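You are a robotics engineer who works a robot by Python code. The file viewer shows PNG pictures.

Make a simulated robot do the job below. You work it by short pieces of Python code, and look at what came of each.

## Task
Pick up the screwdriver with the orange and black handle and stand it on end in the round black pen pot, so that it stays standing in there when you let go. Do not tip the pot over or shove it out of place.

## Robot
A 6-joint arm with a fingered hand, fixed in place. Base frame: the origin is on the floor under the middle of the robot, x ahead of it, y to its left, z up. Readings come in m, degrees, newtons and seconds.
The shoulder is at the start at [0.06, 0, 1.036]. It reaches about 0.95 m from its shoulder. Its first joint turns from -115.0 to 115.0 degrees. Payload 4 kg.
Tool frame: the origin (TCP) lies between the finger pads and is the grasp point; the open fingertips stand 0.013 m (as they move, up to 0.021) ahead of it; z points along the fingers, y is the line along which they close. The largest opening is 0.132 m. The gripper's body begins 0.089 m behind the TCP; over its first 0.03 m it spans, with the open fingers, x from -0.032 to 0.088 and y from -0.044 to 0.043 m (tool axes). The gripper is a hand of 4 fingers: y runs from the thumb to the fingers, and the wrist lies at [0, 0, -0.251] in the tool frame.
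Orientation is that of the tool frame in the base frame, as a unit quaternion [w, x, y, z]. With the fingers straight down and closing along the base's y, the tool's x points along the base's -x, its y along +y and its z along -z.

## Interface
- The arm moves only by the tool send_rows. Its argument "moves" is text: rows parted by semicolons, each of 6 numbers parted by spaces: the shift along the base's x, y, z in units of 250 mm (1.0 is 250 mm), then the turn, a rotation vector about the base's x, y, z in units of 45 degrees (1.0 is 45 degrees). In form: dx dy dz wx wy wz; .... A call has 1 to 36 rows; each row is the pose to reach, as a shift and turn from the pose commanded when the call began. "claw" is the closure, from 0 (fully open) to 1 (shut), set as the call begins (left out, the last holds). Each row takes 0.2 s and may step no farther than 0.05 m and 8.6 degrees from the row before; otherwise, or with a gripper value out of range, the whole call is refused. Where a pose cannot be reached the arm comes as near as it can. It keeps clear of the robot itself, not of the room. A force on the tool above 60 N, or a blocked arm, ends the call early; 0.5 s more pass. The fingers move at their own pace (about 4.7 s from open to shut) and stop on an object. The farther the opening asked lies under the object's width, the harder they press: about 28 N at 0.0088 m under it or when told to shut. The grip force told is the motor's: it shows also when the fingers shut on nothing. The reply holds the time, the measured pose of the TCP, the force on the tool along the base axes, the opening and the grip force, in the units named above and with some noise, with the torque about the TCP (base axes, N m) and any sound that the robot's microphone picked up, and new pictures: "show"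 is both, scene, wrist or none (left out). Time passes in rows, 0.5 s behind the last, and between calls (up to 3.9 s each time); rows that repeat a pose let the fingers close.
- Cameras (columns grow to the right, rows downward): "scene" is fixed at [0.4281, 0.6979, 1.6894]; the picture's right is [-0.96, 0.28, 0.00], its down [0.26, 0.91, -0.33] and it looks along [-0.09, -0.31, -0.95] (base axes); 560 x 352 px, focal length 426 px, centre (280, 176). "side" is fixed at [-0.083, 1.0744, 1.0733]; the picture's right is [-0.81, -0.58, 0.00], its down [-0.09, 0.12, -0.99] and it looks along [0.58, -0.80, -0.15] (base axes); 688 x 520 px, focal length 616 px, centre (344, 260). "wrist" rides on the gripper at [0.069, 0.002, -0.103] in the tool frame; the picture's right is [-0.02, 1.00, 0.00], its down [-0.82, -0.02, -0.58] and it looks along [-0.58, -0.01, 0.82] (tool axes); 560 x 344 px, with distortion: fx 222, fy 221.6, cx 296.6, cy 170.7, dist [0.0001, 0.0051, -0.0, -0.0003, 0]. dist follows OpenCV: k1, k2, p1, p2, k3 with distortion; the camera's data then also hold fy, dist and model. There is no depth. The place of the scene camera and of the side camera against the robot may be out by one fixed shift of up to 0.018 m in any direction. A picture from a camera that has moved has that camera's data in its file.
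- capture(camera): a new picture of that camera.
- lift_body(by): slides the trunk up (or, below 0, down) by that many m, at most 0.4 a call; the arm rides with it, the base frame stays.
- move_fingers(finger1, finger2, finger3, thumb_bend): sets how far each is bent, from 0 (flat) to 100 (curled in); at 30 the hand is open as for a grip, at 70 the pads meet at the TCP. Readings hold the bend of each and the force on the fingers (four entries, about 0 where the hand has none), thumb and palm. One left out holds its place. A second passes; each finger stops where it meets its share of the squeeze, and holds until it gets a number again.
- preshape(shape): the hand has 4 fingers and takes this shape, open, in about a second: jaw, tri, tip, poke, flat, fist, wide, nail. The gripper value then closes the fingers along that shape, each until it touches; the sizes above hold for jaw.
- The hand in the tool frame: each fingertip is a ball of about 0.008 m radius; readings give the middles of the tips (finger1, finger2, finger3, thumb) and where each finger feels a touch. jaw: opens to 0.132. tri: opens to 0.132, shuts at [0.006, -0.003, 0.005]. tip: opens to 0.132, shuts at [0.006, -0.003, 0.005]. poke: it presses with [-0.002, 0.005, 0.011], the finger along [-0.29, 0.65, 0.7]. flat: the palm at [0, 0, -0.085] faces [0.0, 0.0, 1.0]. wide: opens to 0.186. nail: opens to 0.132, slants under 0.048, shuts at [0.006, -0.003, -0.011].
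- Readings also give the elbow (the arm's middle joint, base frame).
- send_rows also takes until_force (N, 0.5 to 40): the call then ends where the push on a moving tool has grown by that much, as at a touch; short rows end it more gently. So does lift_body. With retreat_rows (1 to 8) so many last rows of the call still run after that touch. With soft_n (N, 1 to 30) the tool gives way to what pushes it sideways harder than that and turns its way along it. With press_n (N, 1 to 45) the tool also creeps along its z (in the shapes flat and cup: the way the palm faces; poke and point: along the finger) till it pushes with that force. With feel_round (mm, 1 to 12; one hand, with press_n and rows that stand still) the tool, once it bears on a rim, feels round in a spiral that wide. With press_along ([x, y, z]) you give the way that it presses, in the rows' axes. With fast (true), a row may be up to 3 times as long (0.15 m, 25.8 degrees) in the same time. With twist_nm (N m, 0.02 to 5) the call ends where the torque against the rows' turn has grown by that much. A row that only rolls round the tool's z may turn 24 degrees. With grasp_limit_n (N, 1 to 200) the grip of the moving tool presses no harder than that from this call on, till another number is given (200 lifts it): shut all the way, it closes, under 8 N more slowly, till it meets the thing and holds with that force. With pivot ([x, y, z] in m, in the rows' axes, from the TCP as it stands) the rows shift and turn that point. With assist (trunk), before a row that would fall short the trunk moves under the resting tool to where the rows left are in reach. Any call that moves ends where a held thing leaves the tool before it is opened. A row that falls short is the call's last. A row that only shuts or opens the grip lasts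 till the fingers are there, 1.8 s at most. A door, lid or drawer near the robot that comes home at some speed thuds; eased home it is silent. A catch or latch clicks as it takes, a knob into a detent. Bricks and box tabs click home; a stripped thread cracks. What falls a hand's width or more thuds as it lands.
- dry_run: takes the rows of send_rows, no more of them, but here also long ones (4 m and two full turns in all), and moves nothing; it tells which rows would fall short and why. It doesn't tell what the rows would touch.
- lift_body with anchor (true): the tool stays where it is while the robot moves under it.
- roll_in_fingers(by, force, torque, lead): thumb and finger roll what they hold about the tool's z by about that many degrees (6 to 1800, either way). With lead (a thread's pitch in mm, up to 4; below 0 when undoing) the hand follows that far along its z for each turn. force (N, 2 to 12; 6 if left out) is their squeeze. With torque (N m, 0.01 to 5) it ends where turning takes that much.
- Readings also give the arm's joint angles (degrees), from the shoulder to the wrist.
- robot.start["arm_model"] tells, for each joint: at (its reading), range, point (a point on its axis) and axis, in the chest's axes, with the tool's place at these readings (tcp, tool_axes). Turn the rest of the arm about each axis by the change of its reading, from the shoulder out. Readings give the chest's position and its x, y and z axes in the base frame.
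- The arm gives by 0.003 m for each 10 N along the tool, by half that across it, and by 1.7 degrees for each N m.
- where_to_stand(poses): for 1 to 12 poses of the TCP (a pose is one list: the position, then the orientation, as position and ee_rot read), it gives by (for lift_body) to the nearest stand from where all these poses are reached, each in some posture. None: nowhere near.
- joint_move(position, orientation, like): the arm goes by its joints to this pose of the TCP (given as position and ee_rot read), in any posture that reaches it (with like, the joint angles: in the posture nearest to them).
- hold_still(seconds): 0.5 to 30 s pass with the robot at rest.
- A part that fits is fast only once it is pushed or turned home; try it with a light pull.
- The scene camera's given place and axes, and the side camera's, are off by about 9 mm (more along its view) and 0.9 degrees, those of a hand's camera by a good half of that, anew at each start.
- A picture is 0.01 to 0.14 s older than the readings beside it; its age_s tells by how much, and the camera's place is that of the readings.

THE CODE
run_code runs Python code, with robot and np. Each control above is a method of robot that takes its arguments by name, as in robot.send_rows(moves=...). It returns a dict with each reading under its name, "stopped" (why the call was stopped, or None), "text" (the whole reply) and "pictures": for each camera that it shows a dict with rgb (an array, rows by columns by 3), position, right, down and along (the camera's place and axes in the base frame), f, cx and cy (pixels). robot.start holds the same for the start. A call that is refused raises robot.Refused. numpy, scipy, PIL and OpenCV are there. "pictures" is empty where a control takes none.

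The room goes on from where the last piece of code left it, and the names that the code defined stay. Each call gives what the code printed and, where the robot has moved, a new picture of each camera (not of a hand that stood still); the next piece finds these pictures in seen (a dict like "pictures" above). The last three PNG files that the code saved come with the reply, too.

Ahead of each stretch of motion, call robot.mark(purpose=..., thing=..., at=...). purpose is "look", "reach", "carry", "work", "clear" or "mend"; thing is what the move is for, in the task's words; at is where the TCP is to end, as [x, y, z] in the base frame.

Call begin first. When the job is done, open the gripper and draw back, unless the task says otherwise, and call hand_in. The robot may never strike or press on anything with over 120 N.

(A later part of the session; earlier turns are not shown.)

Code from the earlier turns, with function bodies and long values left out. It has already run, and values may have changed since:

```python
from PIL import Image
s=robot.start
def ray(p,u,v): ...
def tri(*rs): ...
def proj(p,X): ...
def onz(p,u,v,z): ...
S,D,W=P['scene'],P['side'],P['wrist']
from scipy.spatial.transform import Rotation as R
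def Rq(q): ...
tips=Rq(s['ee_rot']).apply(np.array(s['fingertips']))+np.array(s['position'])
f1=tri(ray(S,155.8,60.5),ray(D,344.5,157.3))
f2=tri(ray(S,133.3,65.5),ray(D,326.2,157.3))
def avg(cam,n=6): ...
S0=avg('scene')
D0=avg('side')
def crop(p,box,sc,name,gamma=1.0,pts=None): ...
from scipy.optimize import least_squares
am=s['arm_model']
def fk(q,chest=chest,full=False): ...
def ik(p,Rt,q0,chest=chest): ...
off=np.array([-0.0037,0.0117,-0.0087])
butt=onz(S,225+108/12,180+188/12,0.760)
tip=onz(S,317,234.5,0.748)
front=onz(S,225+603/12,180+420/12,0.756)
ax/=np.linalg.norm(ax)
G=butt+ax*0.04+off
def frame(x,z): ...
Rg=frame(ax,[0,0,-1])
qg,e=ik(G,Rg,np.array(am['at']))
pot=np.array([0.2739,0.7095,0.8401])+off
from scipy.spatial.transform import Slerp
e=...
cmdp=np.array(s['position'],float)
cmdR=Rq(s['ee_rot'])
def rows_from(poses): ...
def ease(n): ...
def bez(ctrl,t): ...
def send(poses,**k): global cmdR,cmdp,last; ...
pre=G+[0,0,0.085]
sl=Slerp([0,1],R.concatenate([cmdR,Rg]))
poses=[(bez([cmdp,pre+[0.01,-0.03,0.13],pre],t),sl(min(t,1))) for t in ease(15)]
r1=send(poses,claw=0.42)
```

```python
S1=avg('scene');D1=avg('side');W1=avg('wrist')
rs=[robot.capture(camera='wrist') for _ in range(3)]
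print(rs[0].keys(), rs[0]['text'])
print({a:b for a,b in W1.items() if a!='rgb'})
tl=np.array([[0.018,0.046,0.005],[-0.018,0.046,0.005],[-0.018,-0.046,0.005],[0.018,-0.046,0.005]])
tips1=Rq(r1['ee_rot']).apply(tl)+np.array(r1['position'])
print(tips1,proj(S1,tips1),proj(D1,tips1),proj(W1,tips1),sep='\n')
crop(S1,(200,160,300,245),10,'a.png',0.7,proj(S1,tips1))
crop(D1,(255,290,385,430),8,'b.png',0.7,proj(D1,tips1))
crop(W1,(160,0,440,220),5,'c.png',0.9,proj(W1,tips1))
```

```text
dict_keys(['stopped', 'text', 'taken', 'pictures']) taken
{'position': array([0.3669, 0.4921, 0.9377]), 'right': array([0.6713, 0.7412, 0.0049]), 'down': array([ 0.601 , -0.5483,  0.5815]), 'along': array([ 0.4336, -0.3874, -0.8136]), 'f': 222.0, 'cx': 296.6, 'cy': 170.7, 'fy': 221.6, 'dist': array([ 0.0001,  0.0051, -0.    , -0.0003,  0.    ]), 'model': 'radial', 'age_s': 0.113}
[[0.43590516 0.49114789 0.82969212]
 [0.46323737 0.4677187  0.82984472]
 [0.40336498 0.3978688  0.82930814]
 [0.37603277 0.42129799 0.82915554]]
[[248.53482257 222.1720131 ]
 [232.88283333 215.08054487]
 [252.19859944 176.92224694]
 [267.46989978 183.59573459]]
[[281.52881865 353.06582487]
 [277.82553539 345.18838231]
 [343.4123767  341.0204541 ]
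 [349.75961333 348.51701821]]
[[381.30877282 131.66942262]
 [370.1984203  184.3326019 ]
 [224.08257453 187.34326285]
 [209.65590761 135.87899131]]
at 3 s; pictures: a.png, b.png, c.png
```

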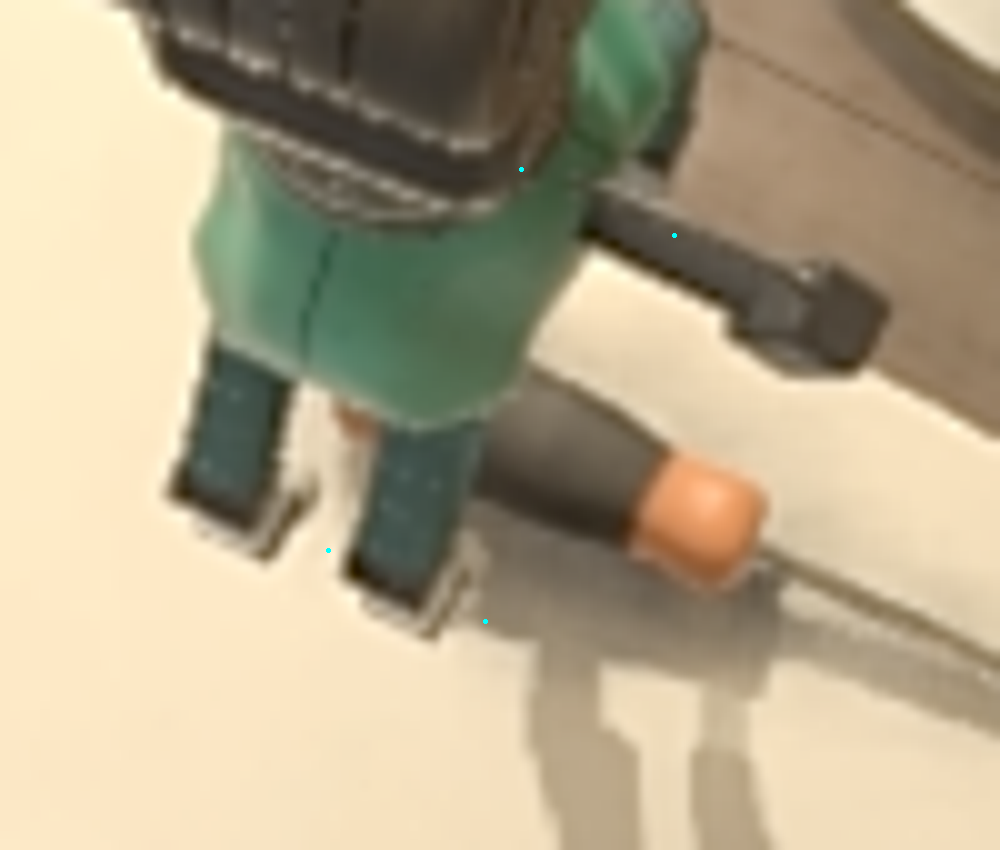

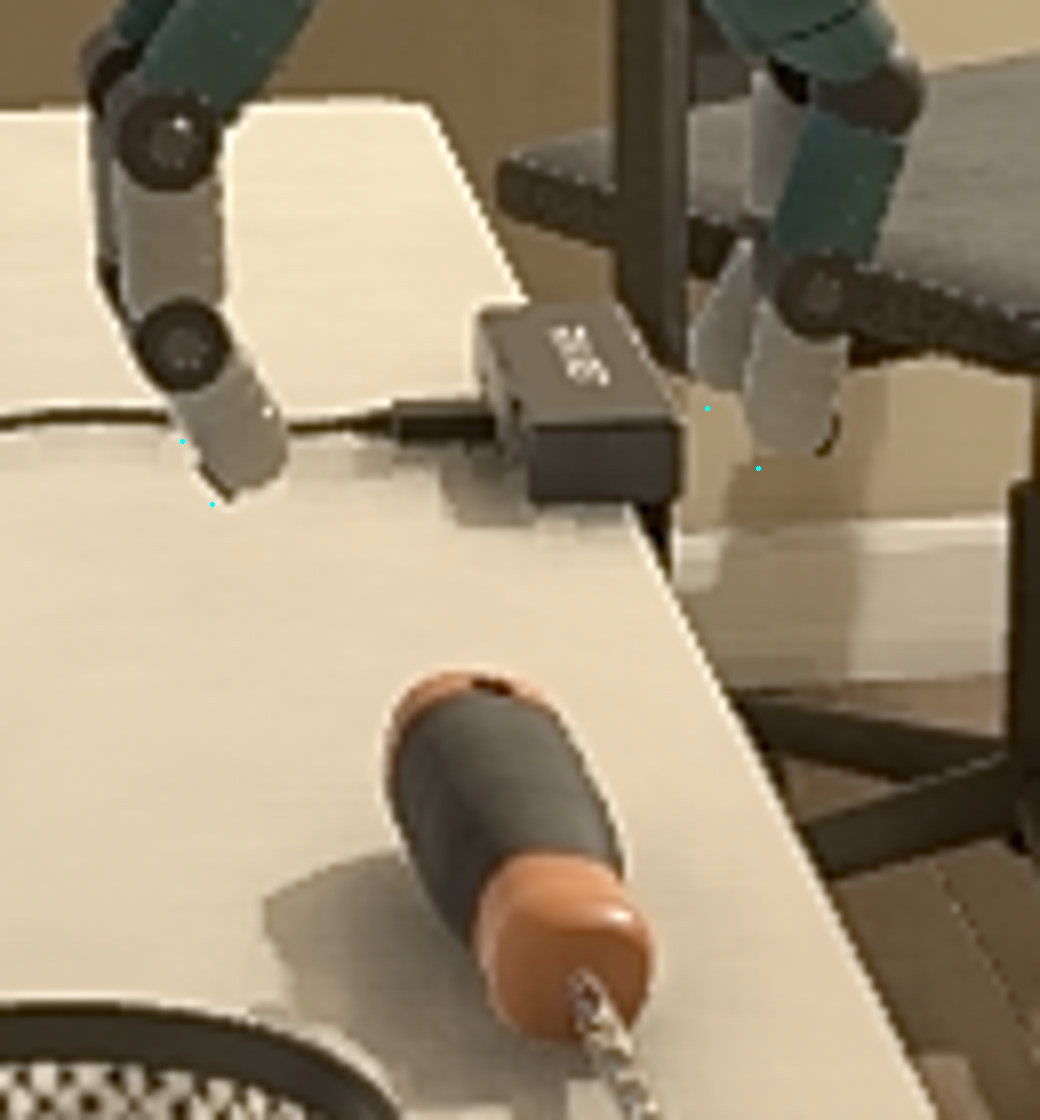

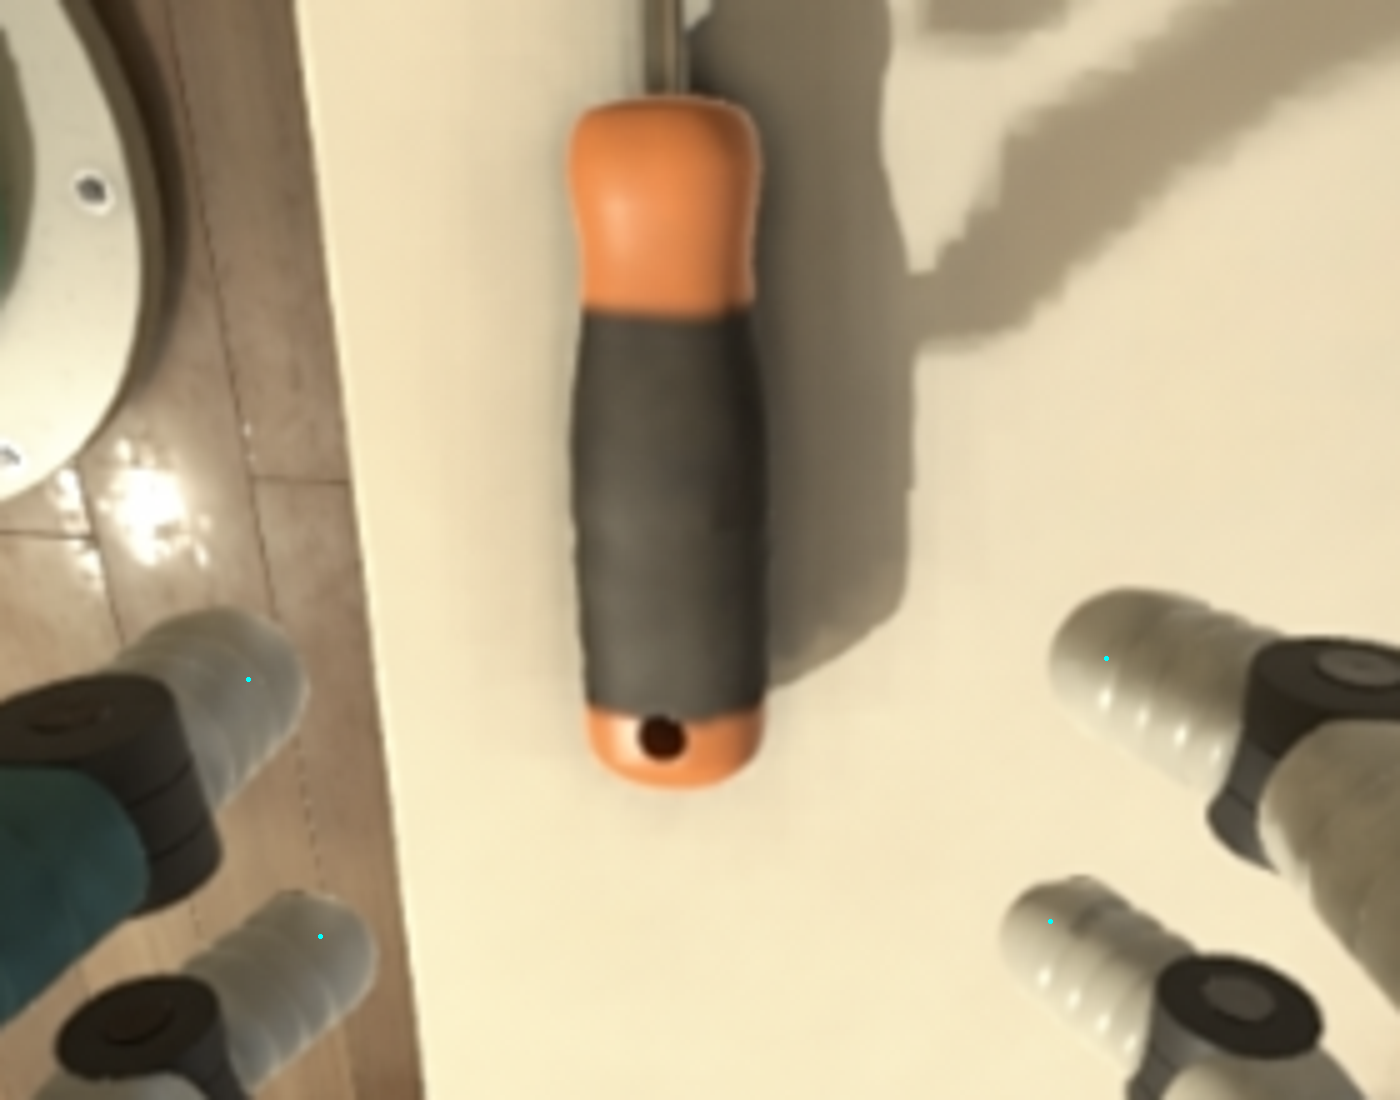

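```python
def corr(p,o):
    q=dict(p); q['position']=np.array(p['position'])+o; return q
obsD=[(tips[0],(344.5,157.3)),(tips[1],(326.2,157.3)),(tips[2],(374.2,157.7)),(tips[3],(391.5,157.7)),(tips1[0],(255+245/8,290+452/8)),(tips1[3],(255+790/8,290+415/8)),(tips1[2],(255+735/8,290+352/8))]
obsS=[(tips[0],(155.8,60.5)),(tips[1],(133.3,65.5)),(tips1[0],(244.8,216.5))]
def cam(p,x):
    q=dict(p); r=R.from_rotvec(x[3:6]); q['position']=np.array(p['position'])+x[:3]
    for k in('right','down','along'): q[k]=r.apply(p[k])
    return q
shared=[((317,234.5),(347.2,455),None),((275.3,215),(328,413),None),((240,195.1),(255+490/8,290+686/8),(160+663/5,738/5)),((358.7,306.5),(257.6,435.2),None)]
X0=np.array([tri(ray(S,*a),ray(D,*b))[0]+off for a,b,c in shared])
def res(x):
    Sc,Dc=cam(S,x[:6]),cam(D,x[6:12]); sh=x[12:15]; X=x[15:].reshape(-1,3)
    r=[(x[:3]-sh)/0.006,(x[6:9]-sh)/0.006,sh/0.01,x[3:6]/0.009,x[9:12]/0.009]
    r+=[(proj(Dc,a)-b)/0.7 for a,b in obsD]+[(proj(Sc,a)-b)/1.0 for a,b in obsS]
    for Xi,(a,b,c) in zip(X,shared):
        r+=[(proj(Sc,Xi)-a)/0.6,(proj(Dc,Xi)-b)/0.7]
        if c: r.append((proj(W1,Xi)-c)/1.5)
    return np.concatenate(r)
sol=least_squares(res,np.r_[np.zeros(15),X0.ravel()]); x=sol.x
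print(x[:15].round(4),sol.cost); X=x[15:].reshape(-1,3); print(X.round(4))
Sc,Dc=cam(S,x[:6]),cam(D,x[6:12])
# handle outline in the wrist picture
for v,(a,b) in {150:(568,760),310:(582,753),450:(572,768),600:(577,770),705:(585,766)}.items():
    z=0.750; A=onz(W1,160+a/5,v/5,z);B=onz(W1,160+b/5,v/5,z); print(v,((A+B)/2).round(4),round(np.linalg.norm(A-B),4),Rg.inv().apply((A+B)/2-G).round(4))
print('butt',Rg.inv().apply(onz(W1,160+677/5,788/5,0.757)-G))
print('hub foot',tri(ray(Sc,20+945/6,883/6),ray(Dc,255+527/8,290+425/8),ray(W1,264.5,266)))
```

```text
[-0.005   0.0057 -0.0085  0.006   0.0003  0.0043  0.0045  0.0086 -0.0058
  0.0023  0.0014 -0.0045 -0.0002  0.0061 -0.0061] 3.2974307980278965
[[0.2934 0.5531 0.744 ]
 [0.3705 0.4865 0.7517]
 [0.4355 0.4265 0.7706]
 [0.2705 0.7202 0.8367]]
150 [0.3733 0.4839 0.75  ] 0.0274 [0.0606 0.0005 0.0013]
310 [0.389  0.4701 0.75  ] 0.0263 [0.0398 0.0004 0.0013]
450 [0.4048 0.4562 0.75  ] 0.0323 [0.0187 0.0002 0.0013]
600 [0.4245 0.4389 0.75  ] 0.0345 [-0.0075  0.0001  0.0013]
705 [0.4403 0.425  0.75  ] 0.0343 [-0.0285 -0.0001  0.0013]
butt [-0.04274397 -0.00014893 -0.0057    ]
hub foot (array([0.5474, 0.2706, 0.7631]), [0.001, 0.0023, 0.003])
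at 3 s; pictures: none, as the robot has not moved
```

```python
Gp=G-ax*0.003; Gp[2]=0.7555
robot.mark(purpose='reach',thing='screwdriver with the orange and black handle',at=Gp.round(4).tolist())
p0=cmdp.copy()
r2=send([(p0+(Gp-p0)*t,Rg) for t in ease(7)],claw=0.58)
if not r2['stopped'] and abs(r2['ft_force'][2])<4:
    r3=send([(Gp,Rg)]*2,claw=1.0,grasp_limit_n=18)
```

```text
time_s: 5.2
position: [0.4224, 0.4424, 0.7552]
ee_rot: [0.003, 0.347, 0.938, 0.002]
ft_force: [-0.6, -0.3, -0.9]
wrist_torque: [0.01, -0.01, -0.01]
gripper_width: 0.0544
grip_force: 0.0
shape: jaw
bend: [53.0, 53.0, 53.0, 53.0]
finger forces: [0.0, 0.0, 0.1, 0.0, 0.0, 0.1]
fingertips: [[0.0183, 0.0351, 0.0061], [-0.0187, 0.0349, 0.0062], [-0.0179, -0.0362, 0.0062], [0.0178, -0.036, 0.0059]]
joint angles: [-50.8, 57.7, 0.0, 82.3, -0.3, 39.7, 1.7]
elbow: [0.2858, 0.2705, 1.2136]
joints allow a turn about the tool's z of: [170.0, -170.0]
trunk travel left (down, up): [-0.743, 0.247]
chest position: [0.0005, 0.0015, 1.0357]
chest axes: [[1.0, 0.0, 0.0], [0.0, 1.0, 0.0], [0.0, 0.0, 1.0]]
time_s: 7.0
position: [0.4223, 0.4424, 0.7552]
ee_rot: [0.004, 0.347, 0.938, 0.001]
ft_force: [-0.3, 0.1, -1.0]
mean force: [0.08, -0.05, 0.15]
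wrist_torque: [-0.03, -0.02, 0.0]
gripper_width: 0.0246
grip_force: 17.9
shape: jaw
bend: [63.0, 64.0, 65.0, 62.0]
finger forces: [15.7, 15.9, 15.8, 0.0, 17.1, 0.1]
fingertips: [[0.0178, 0.0198, 0.0051], [-0.0186, 0.0183, 0.0052], [-0.0177, -0.017, 0.0041], [0.0185, -0.0217, 0.0054]]
touch: [[0.0176, 0.0147, 0.0026], [-0.0186, 0.0135, 0.0045], [-0.0169, -0.0125, 0.0028], [0.0178, -0.0163, 0.0038]]
joint angles: [-50.9, 57.7, 0.0, 82.4, -0.4, 39.6, 1.9]
elbow: [0.2811, 0.27, 1.2109]
joints allow a turn about the tool's z of: [170.0, -170.0]
trunk travel left (down, up): [-0.743, 0.247]
chest position: [0.0005, 0.0015, 1.0357]
chest axes: [[1.0, 0.0, 0.0], [0.0, 1.0, 0.0], [0.0, 0.0, 1.0]]
at 7 s; pictures: scene, wrist, side
```

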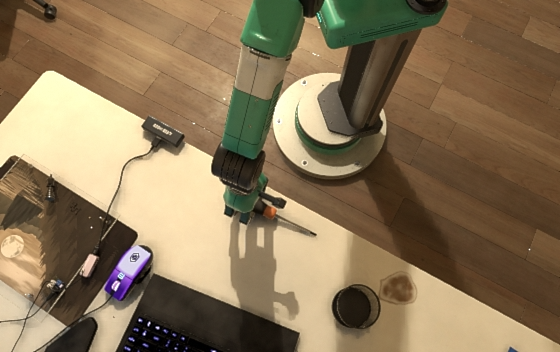

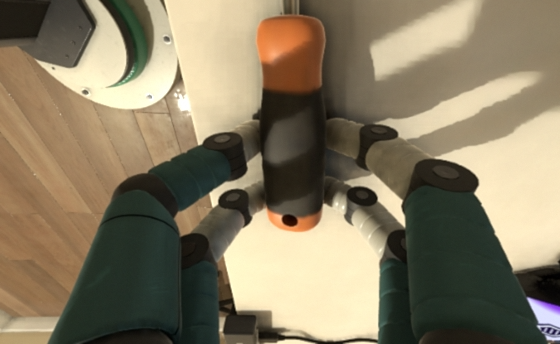

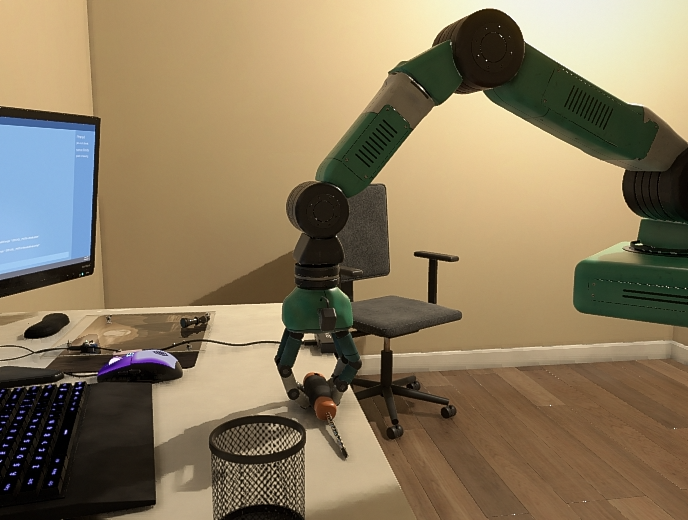

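```python
S2=avg('scene');D2=avg('side');W2=avg('wrist')
crop(S2,(255,195,325,245),12,'a.png',0.8)
crop(D2,(275,360,365,470),9,'b.png',0.8)
tipw=tri(ray(Sc,316.2,235.0),ray(Dc,346,456))[0]
tipT=Rq(r3['ee_rot']).inv().apply(tipw-np.array(r3['position'])); print(tipw,tipT)
potc=X[3].copy()
az=np.radians(30); u=np.array([np.cos(az),np.sin(az),0]); Z=np.array([0,0,1.])
def Rpitch(phi):
    phi=np.radians(phi); return frame(-Z*np.cos(phi)-u*np.sin(phi),u*np.cos(phi)-Z*np.sin(phi))
Rh=Rpitch(19)
H=potc+[0,0,0.03]-Rh.apply(tipT)-u*0.004; print(H,np.degrees((Rh*Rg.inv()).magnitude()))
sl=Slerp([0,1],R.concatenate([Rg,Rh]))
n=24; tt=np.arange(1,n+1)/n
sm=lambda t:(lambda c:c*c*(3-2*c))(np.clip(t,0,1))
carry=[(bez([Gp,Gp+[0,0,0.2],H+[0.04,-0.1,0.04],H],sm(t)),sl(sm((t-0.1)/0.9))) for t in tt]
q=np.array(r3['joint angles']);pp,pr=Gp,Rg
for p,r in carry:
    q,e=ik(p,r,q); tp=p+r.apply(tipT)
    print(p.round(3),tp.round(3),round(np.linalg.norm((tp-potc)[:2]),3),q.round(),round(np.linalg.norm(p-pp),3),np.degrees((r*pr.inv()).magnitude()).round(1));pp,pr=p,r
print(robot.dry_run(moves=rows_from(carry))['text'])
```

```text
[0.295  0.5532 0.7424] [0.16884433 0.00121947 0.01165655]
[0.30567295 0.73912347 1.03018782] 96.9487448474657
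[0.421 0.442 0.759] [0.294 0.553 0.747] 0.169 [-51.  57.  -0.  82.  -0.  40.   2.] 0.003 0.0
[0.421 0.442 0.767] [0.294 0.554 0.756] 0.168 [-51.  56.   0.  83.  -0.  41.   2.] 0.009 0.0
[0.421 0.443 0.781] [0.294 0.554 0.769] 0.168 [-51.  55.   0.  83.  -0.  42.   2.] 0.014 0.2
[0.42  0.445 0.799] [0.292 0.554 0.784] 0.167 [-51.  53.   0.  83.  -1.  43.   2.] 0.018 1.3
[0.418 0.449 0.819] [0.288 0.555 0.801] 0.166 [-53.  51.   0.  83.  -4.  44.   4.] 0.021 2.4
[0.416 0.455 0.843] [0.283 0.556 0.817] 0.164 [-54.  48.   0.  84.  -7.  45.   5.] 0.024 3.3
[0.412 0.464 0.867] [0.276 0.559 0.834] 0.161 [-56.  46.   0.  84. -10.  46.   7.] 0.027 4.1
[0.408 0.476 0.893] [0.269 0.564 0.85 ] 0.157 [-58.  44.   0.  83. -15.  47.   9.] 0.028 4.9
[0.402 0.492 0.918] [0.262 0.57  0.864] 0.15 [-61.  43.   0.  82. -19.  48.  10.] 0.03 5.5
[0.395 0.51  0.941] [0.255 0.579 0.876] 0.142 [-64.  42.   0.  81. -25.  50.  12.] 0.031 5.9
[0.387 0.53  0.963] [0.249 0.589 0.885] 0.133 [-67.  41.   0.  79. -30.  51.  14.] 0.031 6.3
[0.378 0.553 0.983] [0.244 0.601 0.892] 0.122 [-71.  41.   0.  76. -35.  53.  15.] 0.031 6.6
[0.369 0.577 1.   ] [0.24  0.614 0.897] 0.11 [-74.  42.   0.  74. -41.  54.  15.] 0.03 6.7
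[0.36  0.601 1.013] [0.238 0.628 0.899] 0.098 [-76.  43.   0.  72. -46.  55.  16.] 0.029 6.7
[0.351 0.624 1.024] [0.238 0.642 0.899] 0.085 [-79.  45.   0.  69. -52.  55.  16.] 0.027 6.6
[0.342 0.647 1.031] [0.24  0.656 0.897] 0.071 [-81.  46.   0.  68. -58.  55.  17.] 0.025 6.4
[0.334 0.668 1.036] [0.242 0.669 0.893] 0.058 [-82.  48.   0.  66. -63.  55.  17.] 0.023 6.1
[0.327 0.686 1.038] [0.246 0.681 0.889] 0.046 [-84.  50.   0.  65. -68.  54.  18.] 0.02 5.7
[0.32  0.702 1.038] [0.251 0.692 0.884] 0.034 [-85.  51.   0.  64. -73.  54.  19.] 0.017 5.1
[0.315 0.715 1.037] [0.256 0.701 0.879] 0.024 [-85.  53.   0.  64. -78.  53.  20.] 0.014 4.4
[0.311 0.726 1.034] [0.26  0.708 0.874] 0.016 [-86.  54.   0.  64. -82.  53.  21.] 0.011 3.7
[0.308 0.733 1.032] [0.264 0.714 0.87 ] 0.009 [-86.  55.   0.  64. -85.  52.  22.] 0.008 2.8
[0.306 0.738 1.031] [0.266 0.717 0.868] 0.005 [-86.  55.   0.  64. -87.  52.  23.] 0.005 1.7
[0.306 0.739 1.03 ] [0.267 0.718 0.867] 0.004 [-86.  55.   0.  64. -88.  52.  23.] 0.002 0.6
every row is in reach
fingertips at the last pose, as now bent (base frame): [[0.295, 0.756, 1.011], [0.306, 0.761, 1.046], [0.323, 0.73, 1.046], [0.315, 0.721, 1.012]]
at 7 s; pictures: scene, wrist, side, a.png, b.png
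```

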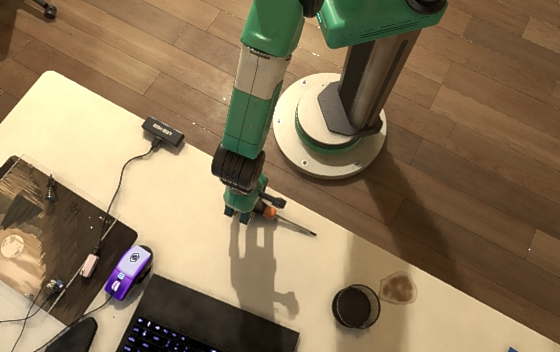

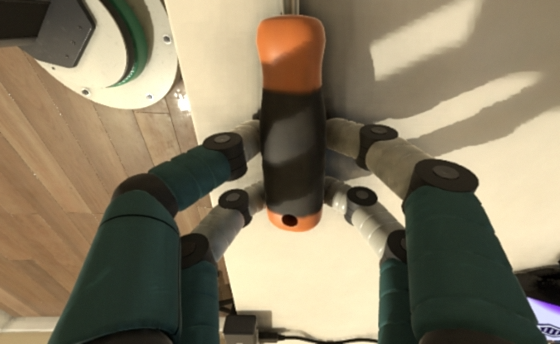

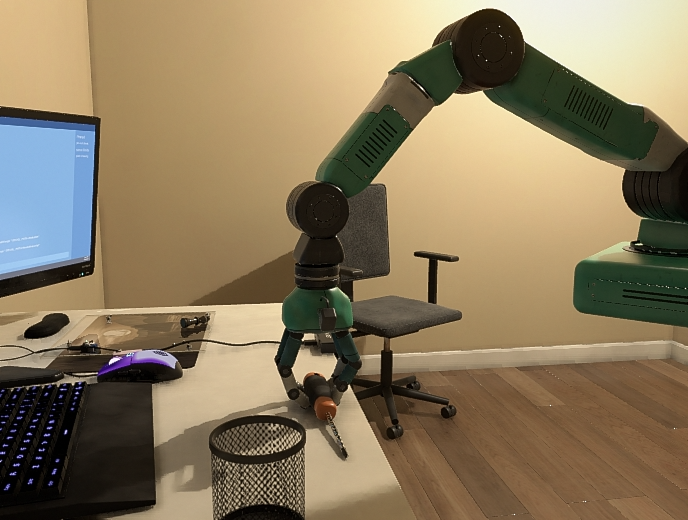

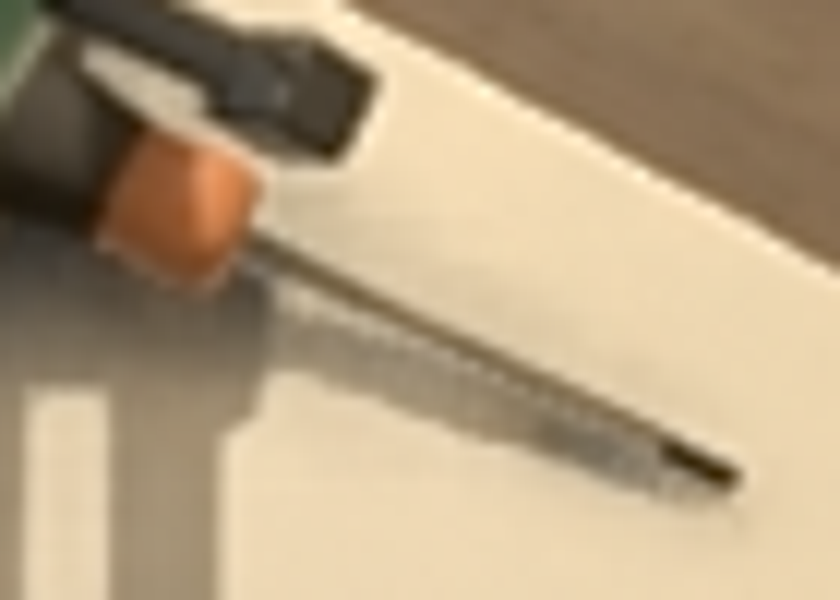

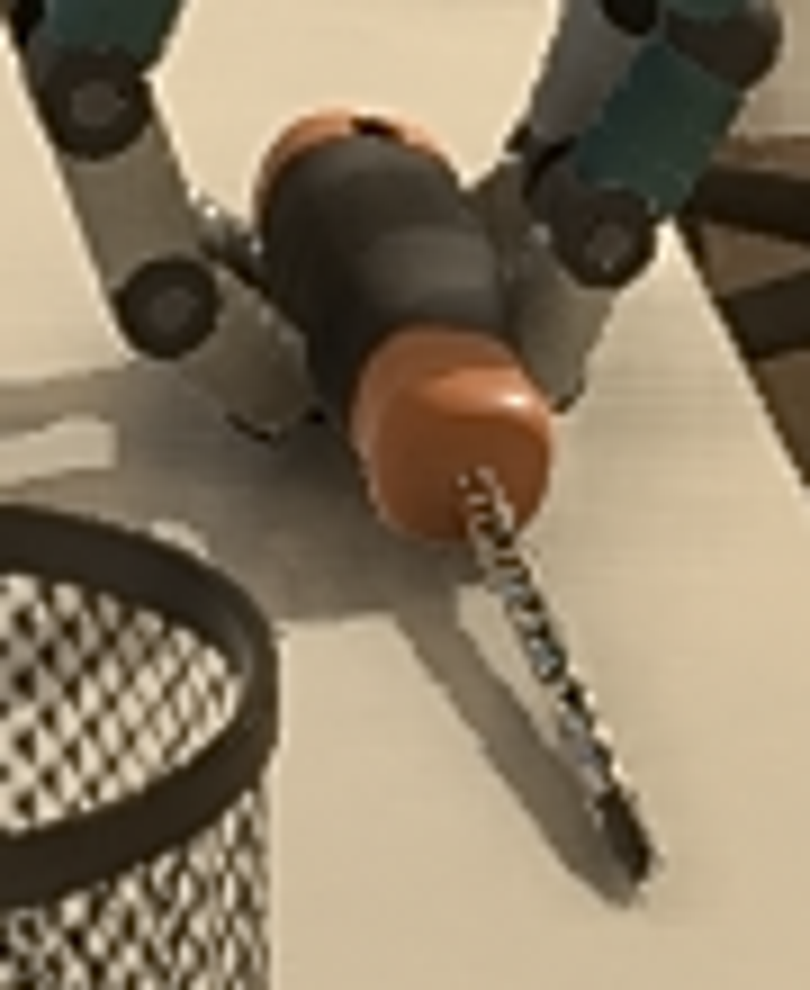

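```python
robot.mark(purpose='carry',thing='screwdriver with the orange and black handle',at=(H-[0,0,0.125]).round(4).tolist())
r4=send(carry)
S3=avg('scene');D3=avg('side');W3=avg('wrist')
Rm=Rq(r4['ee_rot']);pm=np.array(r4['position'])
th=np.linspace(0,2*np.pi,24,endpoint=False)
ring=lambda c,r:c+r*np.c_[np.cos(th),np.sin(th),0*th]
pts=np.vstack([pm+Rm.apply(np.vstack([tipT,r4['fingertips']])),ring(potc,0.040)])
print(proj(Sc,pts[:5]),proj(Dc,pts[:5]))
crop(S3,(315,265,415,352),10,'a.png',0.6,proj(Sc,pts))
crop(D3,(150,150,350,470),4,'b.png',0.7,proj(Dc,pts))
```

```text
time_s: 12.3
position: [0.307, 0.7395, 1.03]
ee_rot: [0.562, -0.214, 0.785, 0.15]
ft_force: [-0.8, 0.5, -0.7]
wrist_torque: [0.0, 0.03, 0.0]
gripper_width: 0.0245
grip_force: 17.8
shape: jaw
bend: [63.0, 64.0, 65.0, 62.0]
finger forces: [15.5, 16.0, 16.0, 0.1, 16.8, 0.1]
fingertips: [[0.0178, 0.0198, 0.0051], [-0.0186, 0.0183, 0.0052], [-0.0177, -0.017, 0.0041], [0.0185, -0.0217, 0.0054]]
touch: [[0.0176, 0.015, 0.003], [-0.0177, 0.0125, 0.0042], [-0.0182, -0.0123, 0.0034], [0.018, -0.0163, 0.0046]]
joint angles: [-86.2, 55.4, 0.0, 64.1, -88.4, 51.8, 22.9]
elbow: [0.0806, 0.3425, 1.2277]
joints allow a turn about the tool's z of: [150.0, -190.0]
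trunk travel left (down, up): [-0.743, 0.247]
chest position: [0.0005, 0.0017, 1.0357]
chest axes: [[1.0, 0.0, -0.0001], [0.0, 1.0, -0.0002], [0.0001, 0.0002, 1.0]]
[[362.03052378 304.1049702 ]
 [371.37742276 331.72069745]
 [370.23595549 338.16903836]
 [351.64333567 318.95170686]
 [350.02431137 311.33962126]] [[259.61351477 401.72288947]
 [197.04151564 234.59982628]
 [181.20367562 190.67349412]
 [197.40521665 189.18351405]
 [212.68975362 229.67066924]]
at 12 s; pictures: scene, wrist, side, a.png, b.png
```

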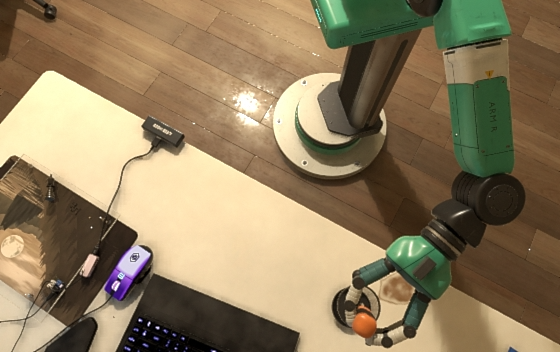

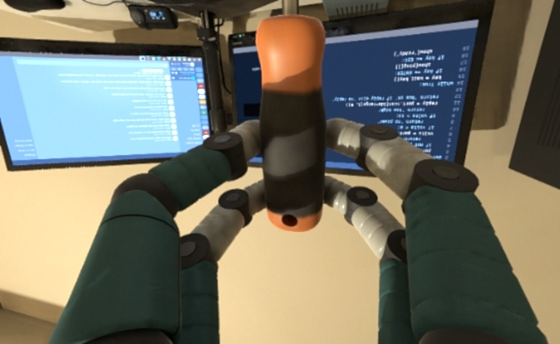

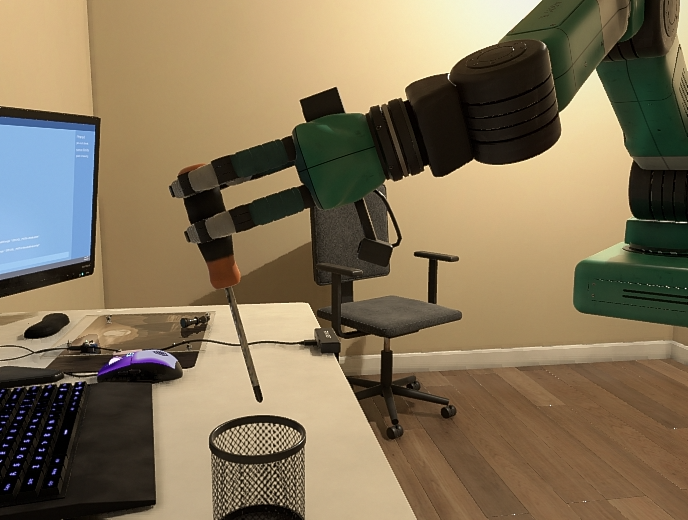

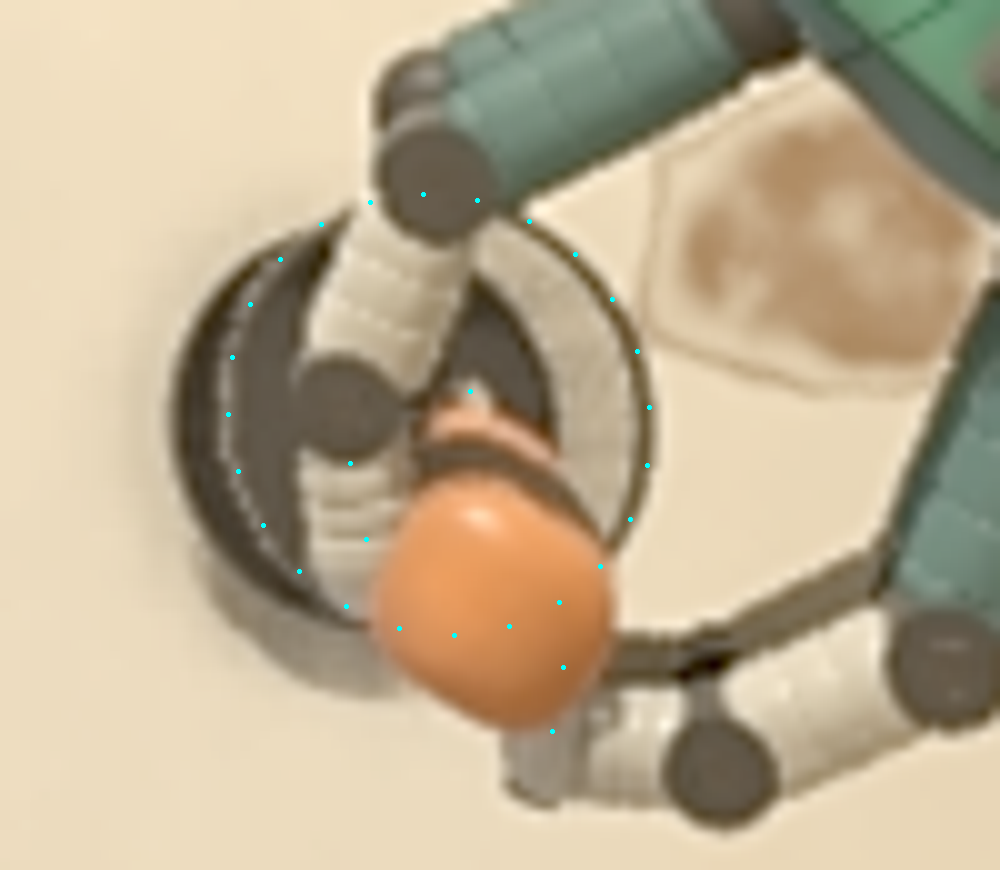

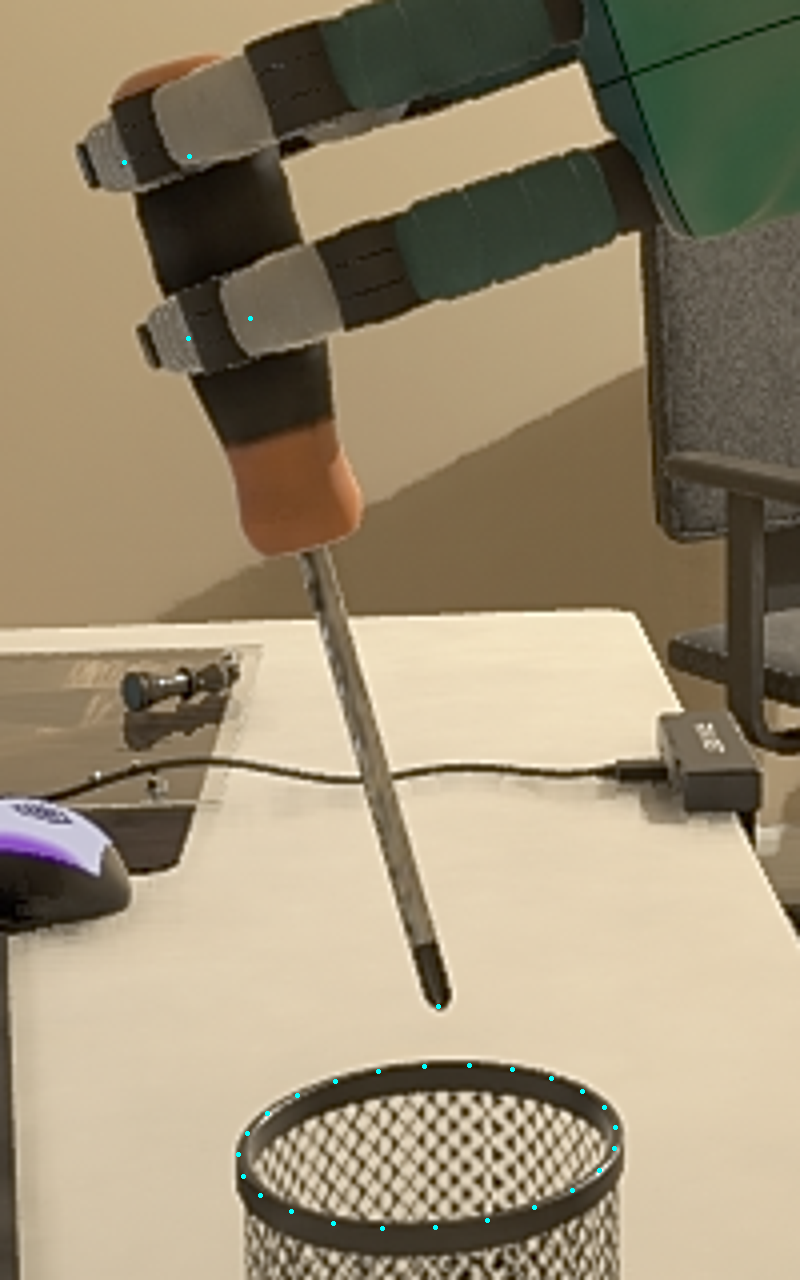

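```python
def ontool(p,uu,vv,y=0.0):
    o,d=ray(p,uu,vv); o=Rm.inv().apply(o-pm); d=Rm.inv().apply(d); return o+d*(y-o[1])/d[1]
for nme,(a,b) in dict(tip=(440,1010),front=(312,549),butt=(165,62),cl=(241,525),cr=(362,500)).items(): print(nme,ontool(Dc,150+a/4,150+b/4).round(4))
tipT=ontool(Dc,260,402.5,0.001); frT=ontool(Dc,228,287.25,0.0005)
aT=(frT-tipT)/np.linalg.norm(frT-tipT); print('lean now',np.degrees(np.arccos(Rm.apply(aT)[2])), Rm.apply(aT))
# what the arm really reaches against what it was told
dR=Rm*cmdR.inv(); dp=pm-cmdp; print(np.degrees(dR.as_rotvec()),dp)
lean0=np.degrees(np.arccos(Rm.apply(aT)[2]))
def pose_for(lean,t,z):
    Rc=Rpitch(19+lean-lean0); tp=np.r_[potc[:2],z]+u*t
    return tp-(dR*Rc).apply(tipT)-dp,Rc
tp0=pm+Rm.apply(tipT); t0=(tp0-potc)@u; print(tp0,t0)
pe,Re=pose_for(22.5,-0.0195,0.751)
sl=Slerp([0,1],R.concatenate([cmdR,Re]))
ins=[(cmdp+(pe-cmdp)*t,sl(min(t,1))) for t in ease(11)]
rim=potc+0.0375*np.c_[np.cos(np.linspace(0,6.28,200)),np.sin(np.linspace(0,6.28,200)),np.zeros(200)]
def gap(p,r):
    tp=p+r.apply(tipT);a=r.apply(aT);L=(rim-tp)@a;rad=np.linalg.norm(rim-tp-np.outer(L,a),axis=1)
    Ls=np.linspace(0,0.2,400);rs=np.interp(Ls,[0,0.1025,0.103,0.105,0.109,0.125,0.15,0.2],[.003,.003,.01,.0125,.014,.0125,.016,.017])
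    return np.sqrt((L[:,None]-Ls)**2+(rad[:,None]-rs)**2).min()
gs=[round(gap(p+dp,dR*r),4) for p,r in ins]; print(gs)
dr=robot.dry_run(moves=rows_from(ins))['text']; print(dr)
if min(gs)>0.004 and 'every row' in dr:
    robot.mark(purpose='carry',thing='screwdriver with the orange and black handle',at=(pe-[0,0,0.008]).round(4).tolist())
    r5=send(ins)
    S4=avg('scene');D4=avg('side')
    crop(S4,(315,265,415,352),10,'a.png',0.6)
    crop(D4,(160,330,340,520),6,'b.png',0.6)
```

```text
tip [ 0.17  -0.     0.012]
front [0.0674 0.     0.0031]
butt [-0.0361  0.     -0.0036]
cl [0.058  0.     0.0156]
cr [ 0.0609  0.     -0.0107]
lean now 13.980911269129313 [0.20860386 0.12187831 0.97037627]
[-0.18842775 -0.24988874  0.29198789] [ 0.00132705  0.00037653 -0.00018782]
[0.26903265 0.71752118 0.86568056] -0.002583716507501491
[np.float64(0.0414), np.float64(0.0366), np.float64(0.0304), np.float64(0.0272), np.float64(0.0294), np.float64(0.0322), np.float64(0.028), np.float64(0.0238), np.float64(0.0168), np.float64(0.0104), np.float64(0.0084)]
every row is in reach
fingertips at the last pose, as now bent (base frame): [[0.298, 0.76, 0.889], [0.313, 0.766, 0.921], [0.33, 0.736, 0.921], [0.318, 0.724, 0.889]]
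time_s: 14.8
position: [0.312, 0.7446, 0.9071]
ee_rot: [0.503, -0.221, 0.825, 0.135]
ft_force: [0.5, -0.2, -0.6]
wrist_torque: [0.01, -0.01, -0.03]
gripper_width: 0.0245
grip_force: 18.3
shape: jaw
bend: [63.0, 64.0, 65.0, 62.0]
finger forces: [15.4, 16.0, 15.9, 0.0, 17.0, 0.0]
fingertips: [[0.0178, 0.0198, 0.0051], [-0.0186, 0.0183, 0.0052], [-0.0177, -0.017, 0.0041], [0.0185, -0.0217, 0.0054]]
touch: [[0.018, 0.0148, 0.0032], [-0.0179, 0.0129, 0.0045], [-0.0173, -0.0121, 0.0025], [0.0183, -0.0159, 0.004]]
joint angles: [-84.8, 65.2, 0.0, 60.0, -83.8, 46.9, 24.0]
elbow: [0.0921, 0.367, 1.1699]
joints allow a turn about the tool's z of: [140.0, -190.0]
trunk travel left (down, up): [-0.743, 0.247]
chest position: [0.0005, 0.0017, 1.0357]
chest axes: [[1.0, 0.0, 0.0], [0.0, 1.0, -0.0002], [0.0, 0.0002, 1.0]]
at 15 s; pictures: scene, wrist, side, a.png, b.png
```

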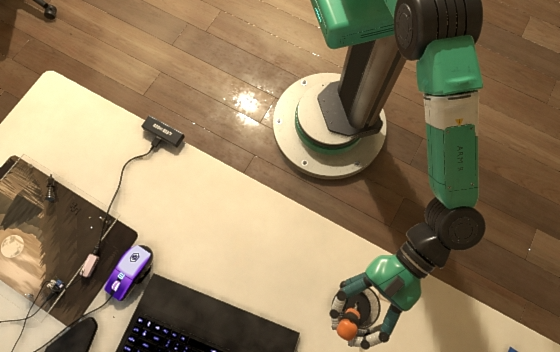

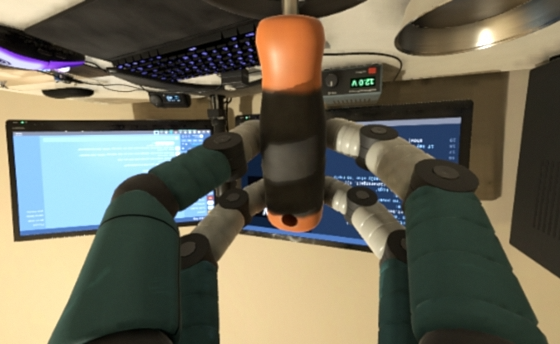

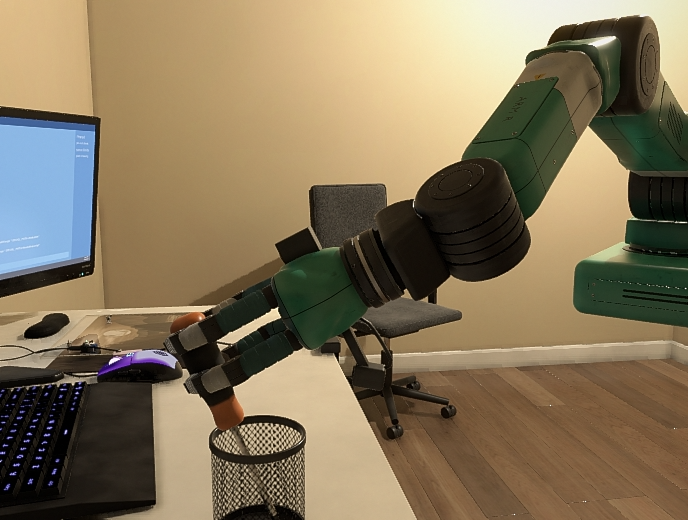

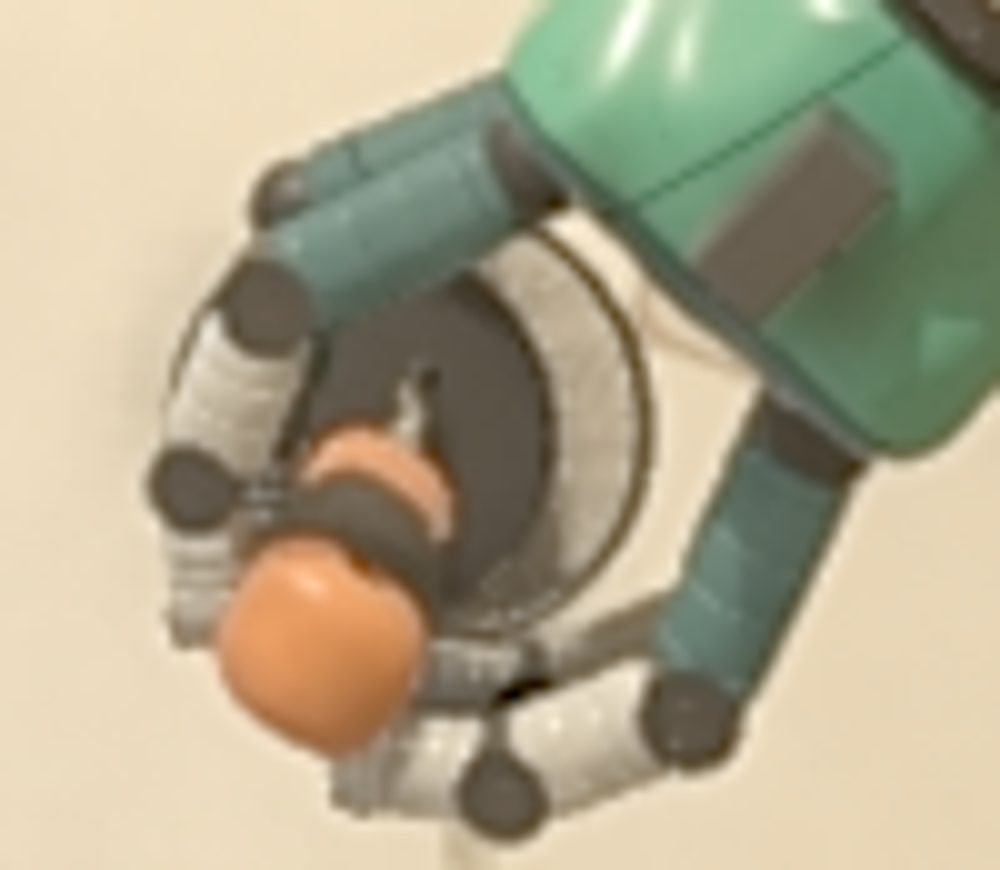

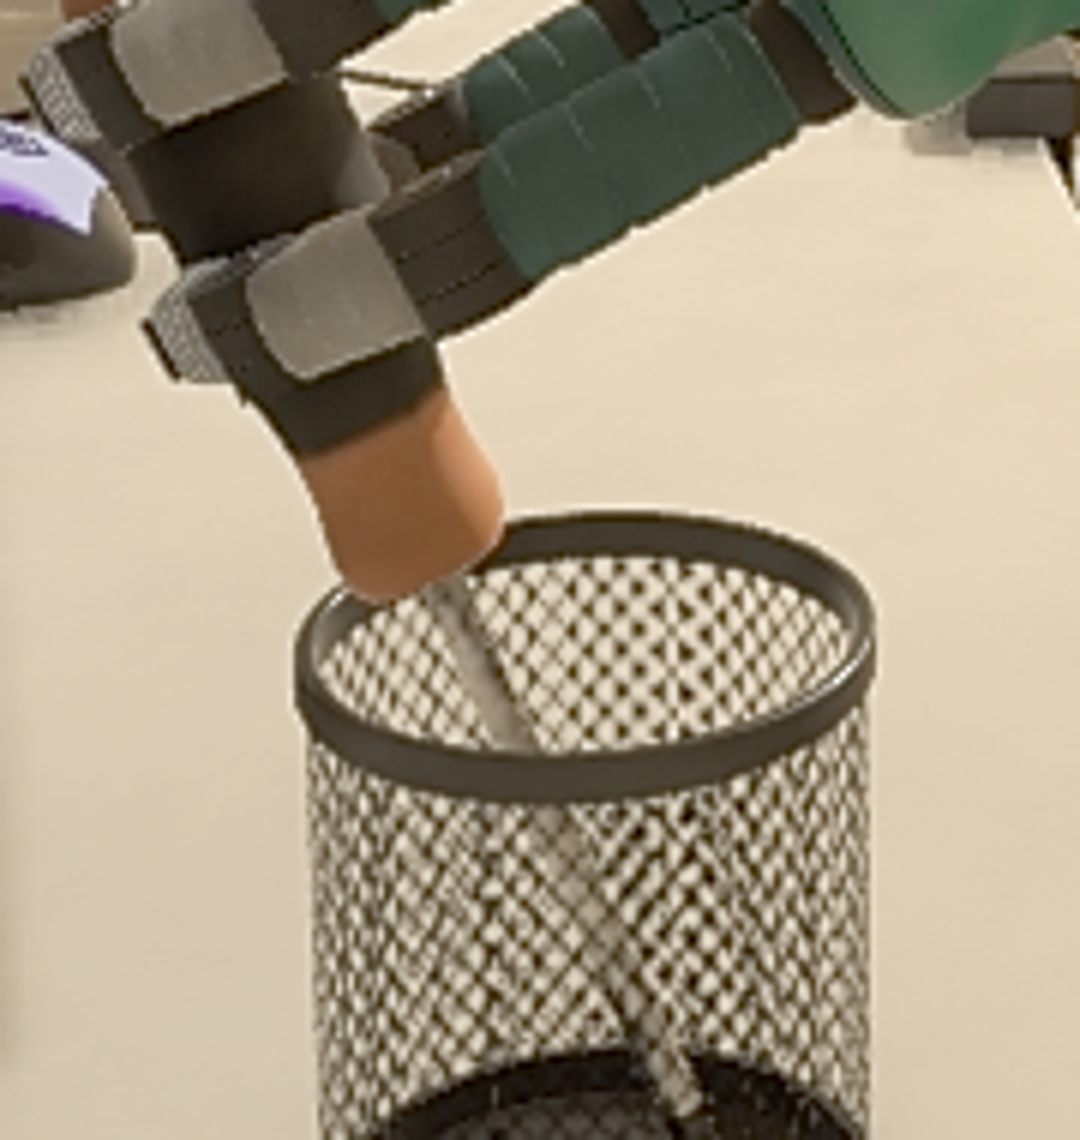

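```python
p5,R5=np.array(r5['position']),Rq(r5['ee_rot'])
print(p5+R5.apply(tipT),[round(gap(p5-[0,0,d],R5),4) for d in (0,.004,.008,.012,.016)])
robot.mark(purpose='carry',thing='screwdriver with the orange and black handle',at=(pe-[0,0,0.01]).round(4).tolist())
r6=send([(pe-[0,0,0.0013*k],Re) for k in range(1,15)],until_force=2.0)
p6,R6=np.array(r6['position']),Rq(r6['ee_rot'])
print(p6+R6.apply(tipT),gap(p6,R6))
S5=avg('scene');D5=avg('side');W5=avg('wrist')
crop(S5,(315,265,415,352),10,'a.png',0.6)
crop(D5,(160,330,340,520),6,'b.png',0.6)
crop(W5,(190,0,400,120),5,'c.png',0.6)
```

```text
[0.25315999 0.71184994 0.75092461] [np.float64(0.0084), np.float64(0.0055), np.float64(0.0028), np.float64(0.0015), np.float64(0.0003)]
time_s: 16.9
position: [0.3118, 0.7447, 0.8995]
ee_rot: [0.501, -0.222, 0.826, 0.134]
ft_force: [-0.6, -0.1, -0.2]
wrist_torque: [-0.01, -0.01, 0.01]
gripper_width: 0.0248
grip_force: 18.0
shape: jaw
bend: [63.0, 64.0, 65.0, 62.0]
finger forces: [16.6, 16.8, 15.7, 0.1, 19.3, 0.1]
fingertips: [[0.0178, 0.0198, 0.0051], [-0.0186, 0.0183, 0.0052], [-0.0176, -0.017, 0.0051], [0.0195, -0.0197, 0.0041]]
touch: [[0.0184, 0.0157, 0.0032], [-0.018, 0.0121, 0.0035], [-0.0182, -0.0114, 0.004], [0.0181, -0.0157, 0.0038]]
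joint angles: [-84.7, 65.9, 0.0, 60.0, -84.2, 46.8, 24.7]
elbow: [0.0937, 0.3703, 1.1619]
joints allow a turn about the tool's z of: [140.0, -190.0]
trunk travel left (down, up): [-0.743, 0.247]
chest position: [0.0005, 0.0016, 1.0357]
chest axes: [[1.0, 0.0, 0.0], [0.0, 1.0, -0.0001], [0.0, 0.0001, 1.0]]
stopped in row 8: the force on the tool changed by as much as was asked; the commanded pose now lies on the row's line, as far along as the tool got
[0.25242416 0.71131208 0.74366283] 0.0034405072842187434
at 17 s; pictures: scene, wrist, side, a.png, b.png, c.png
```

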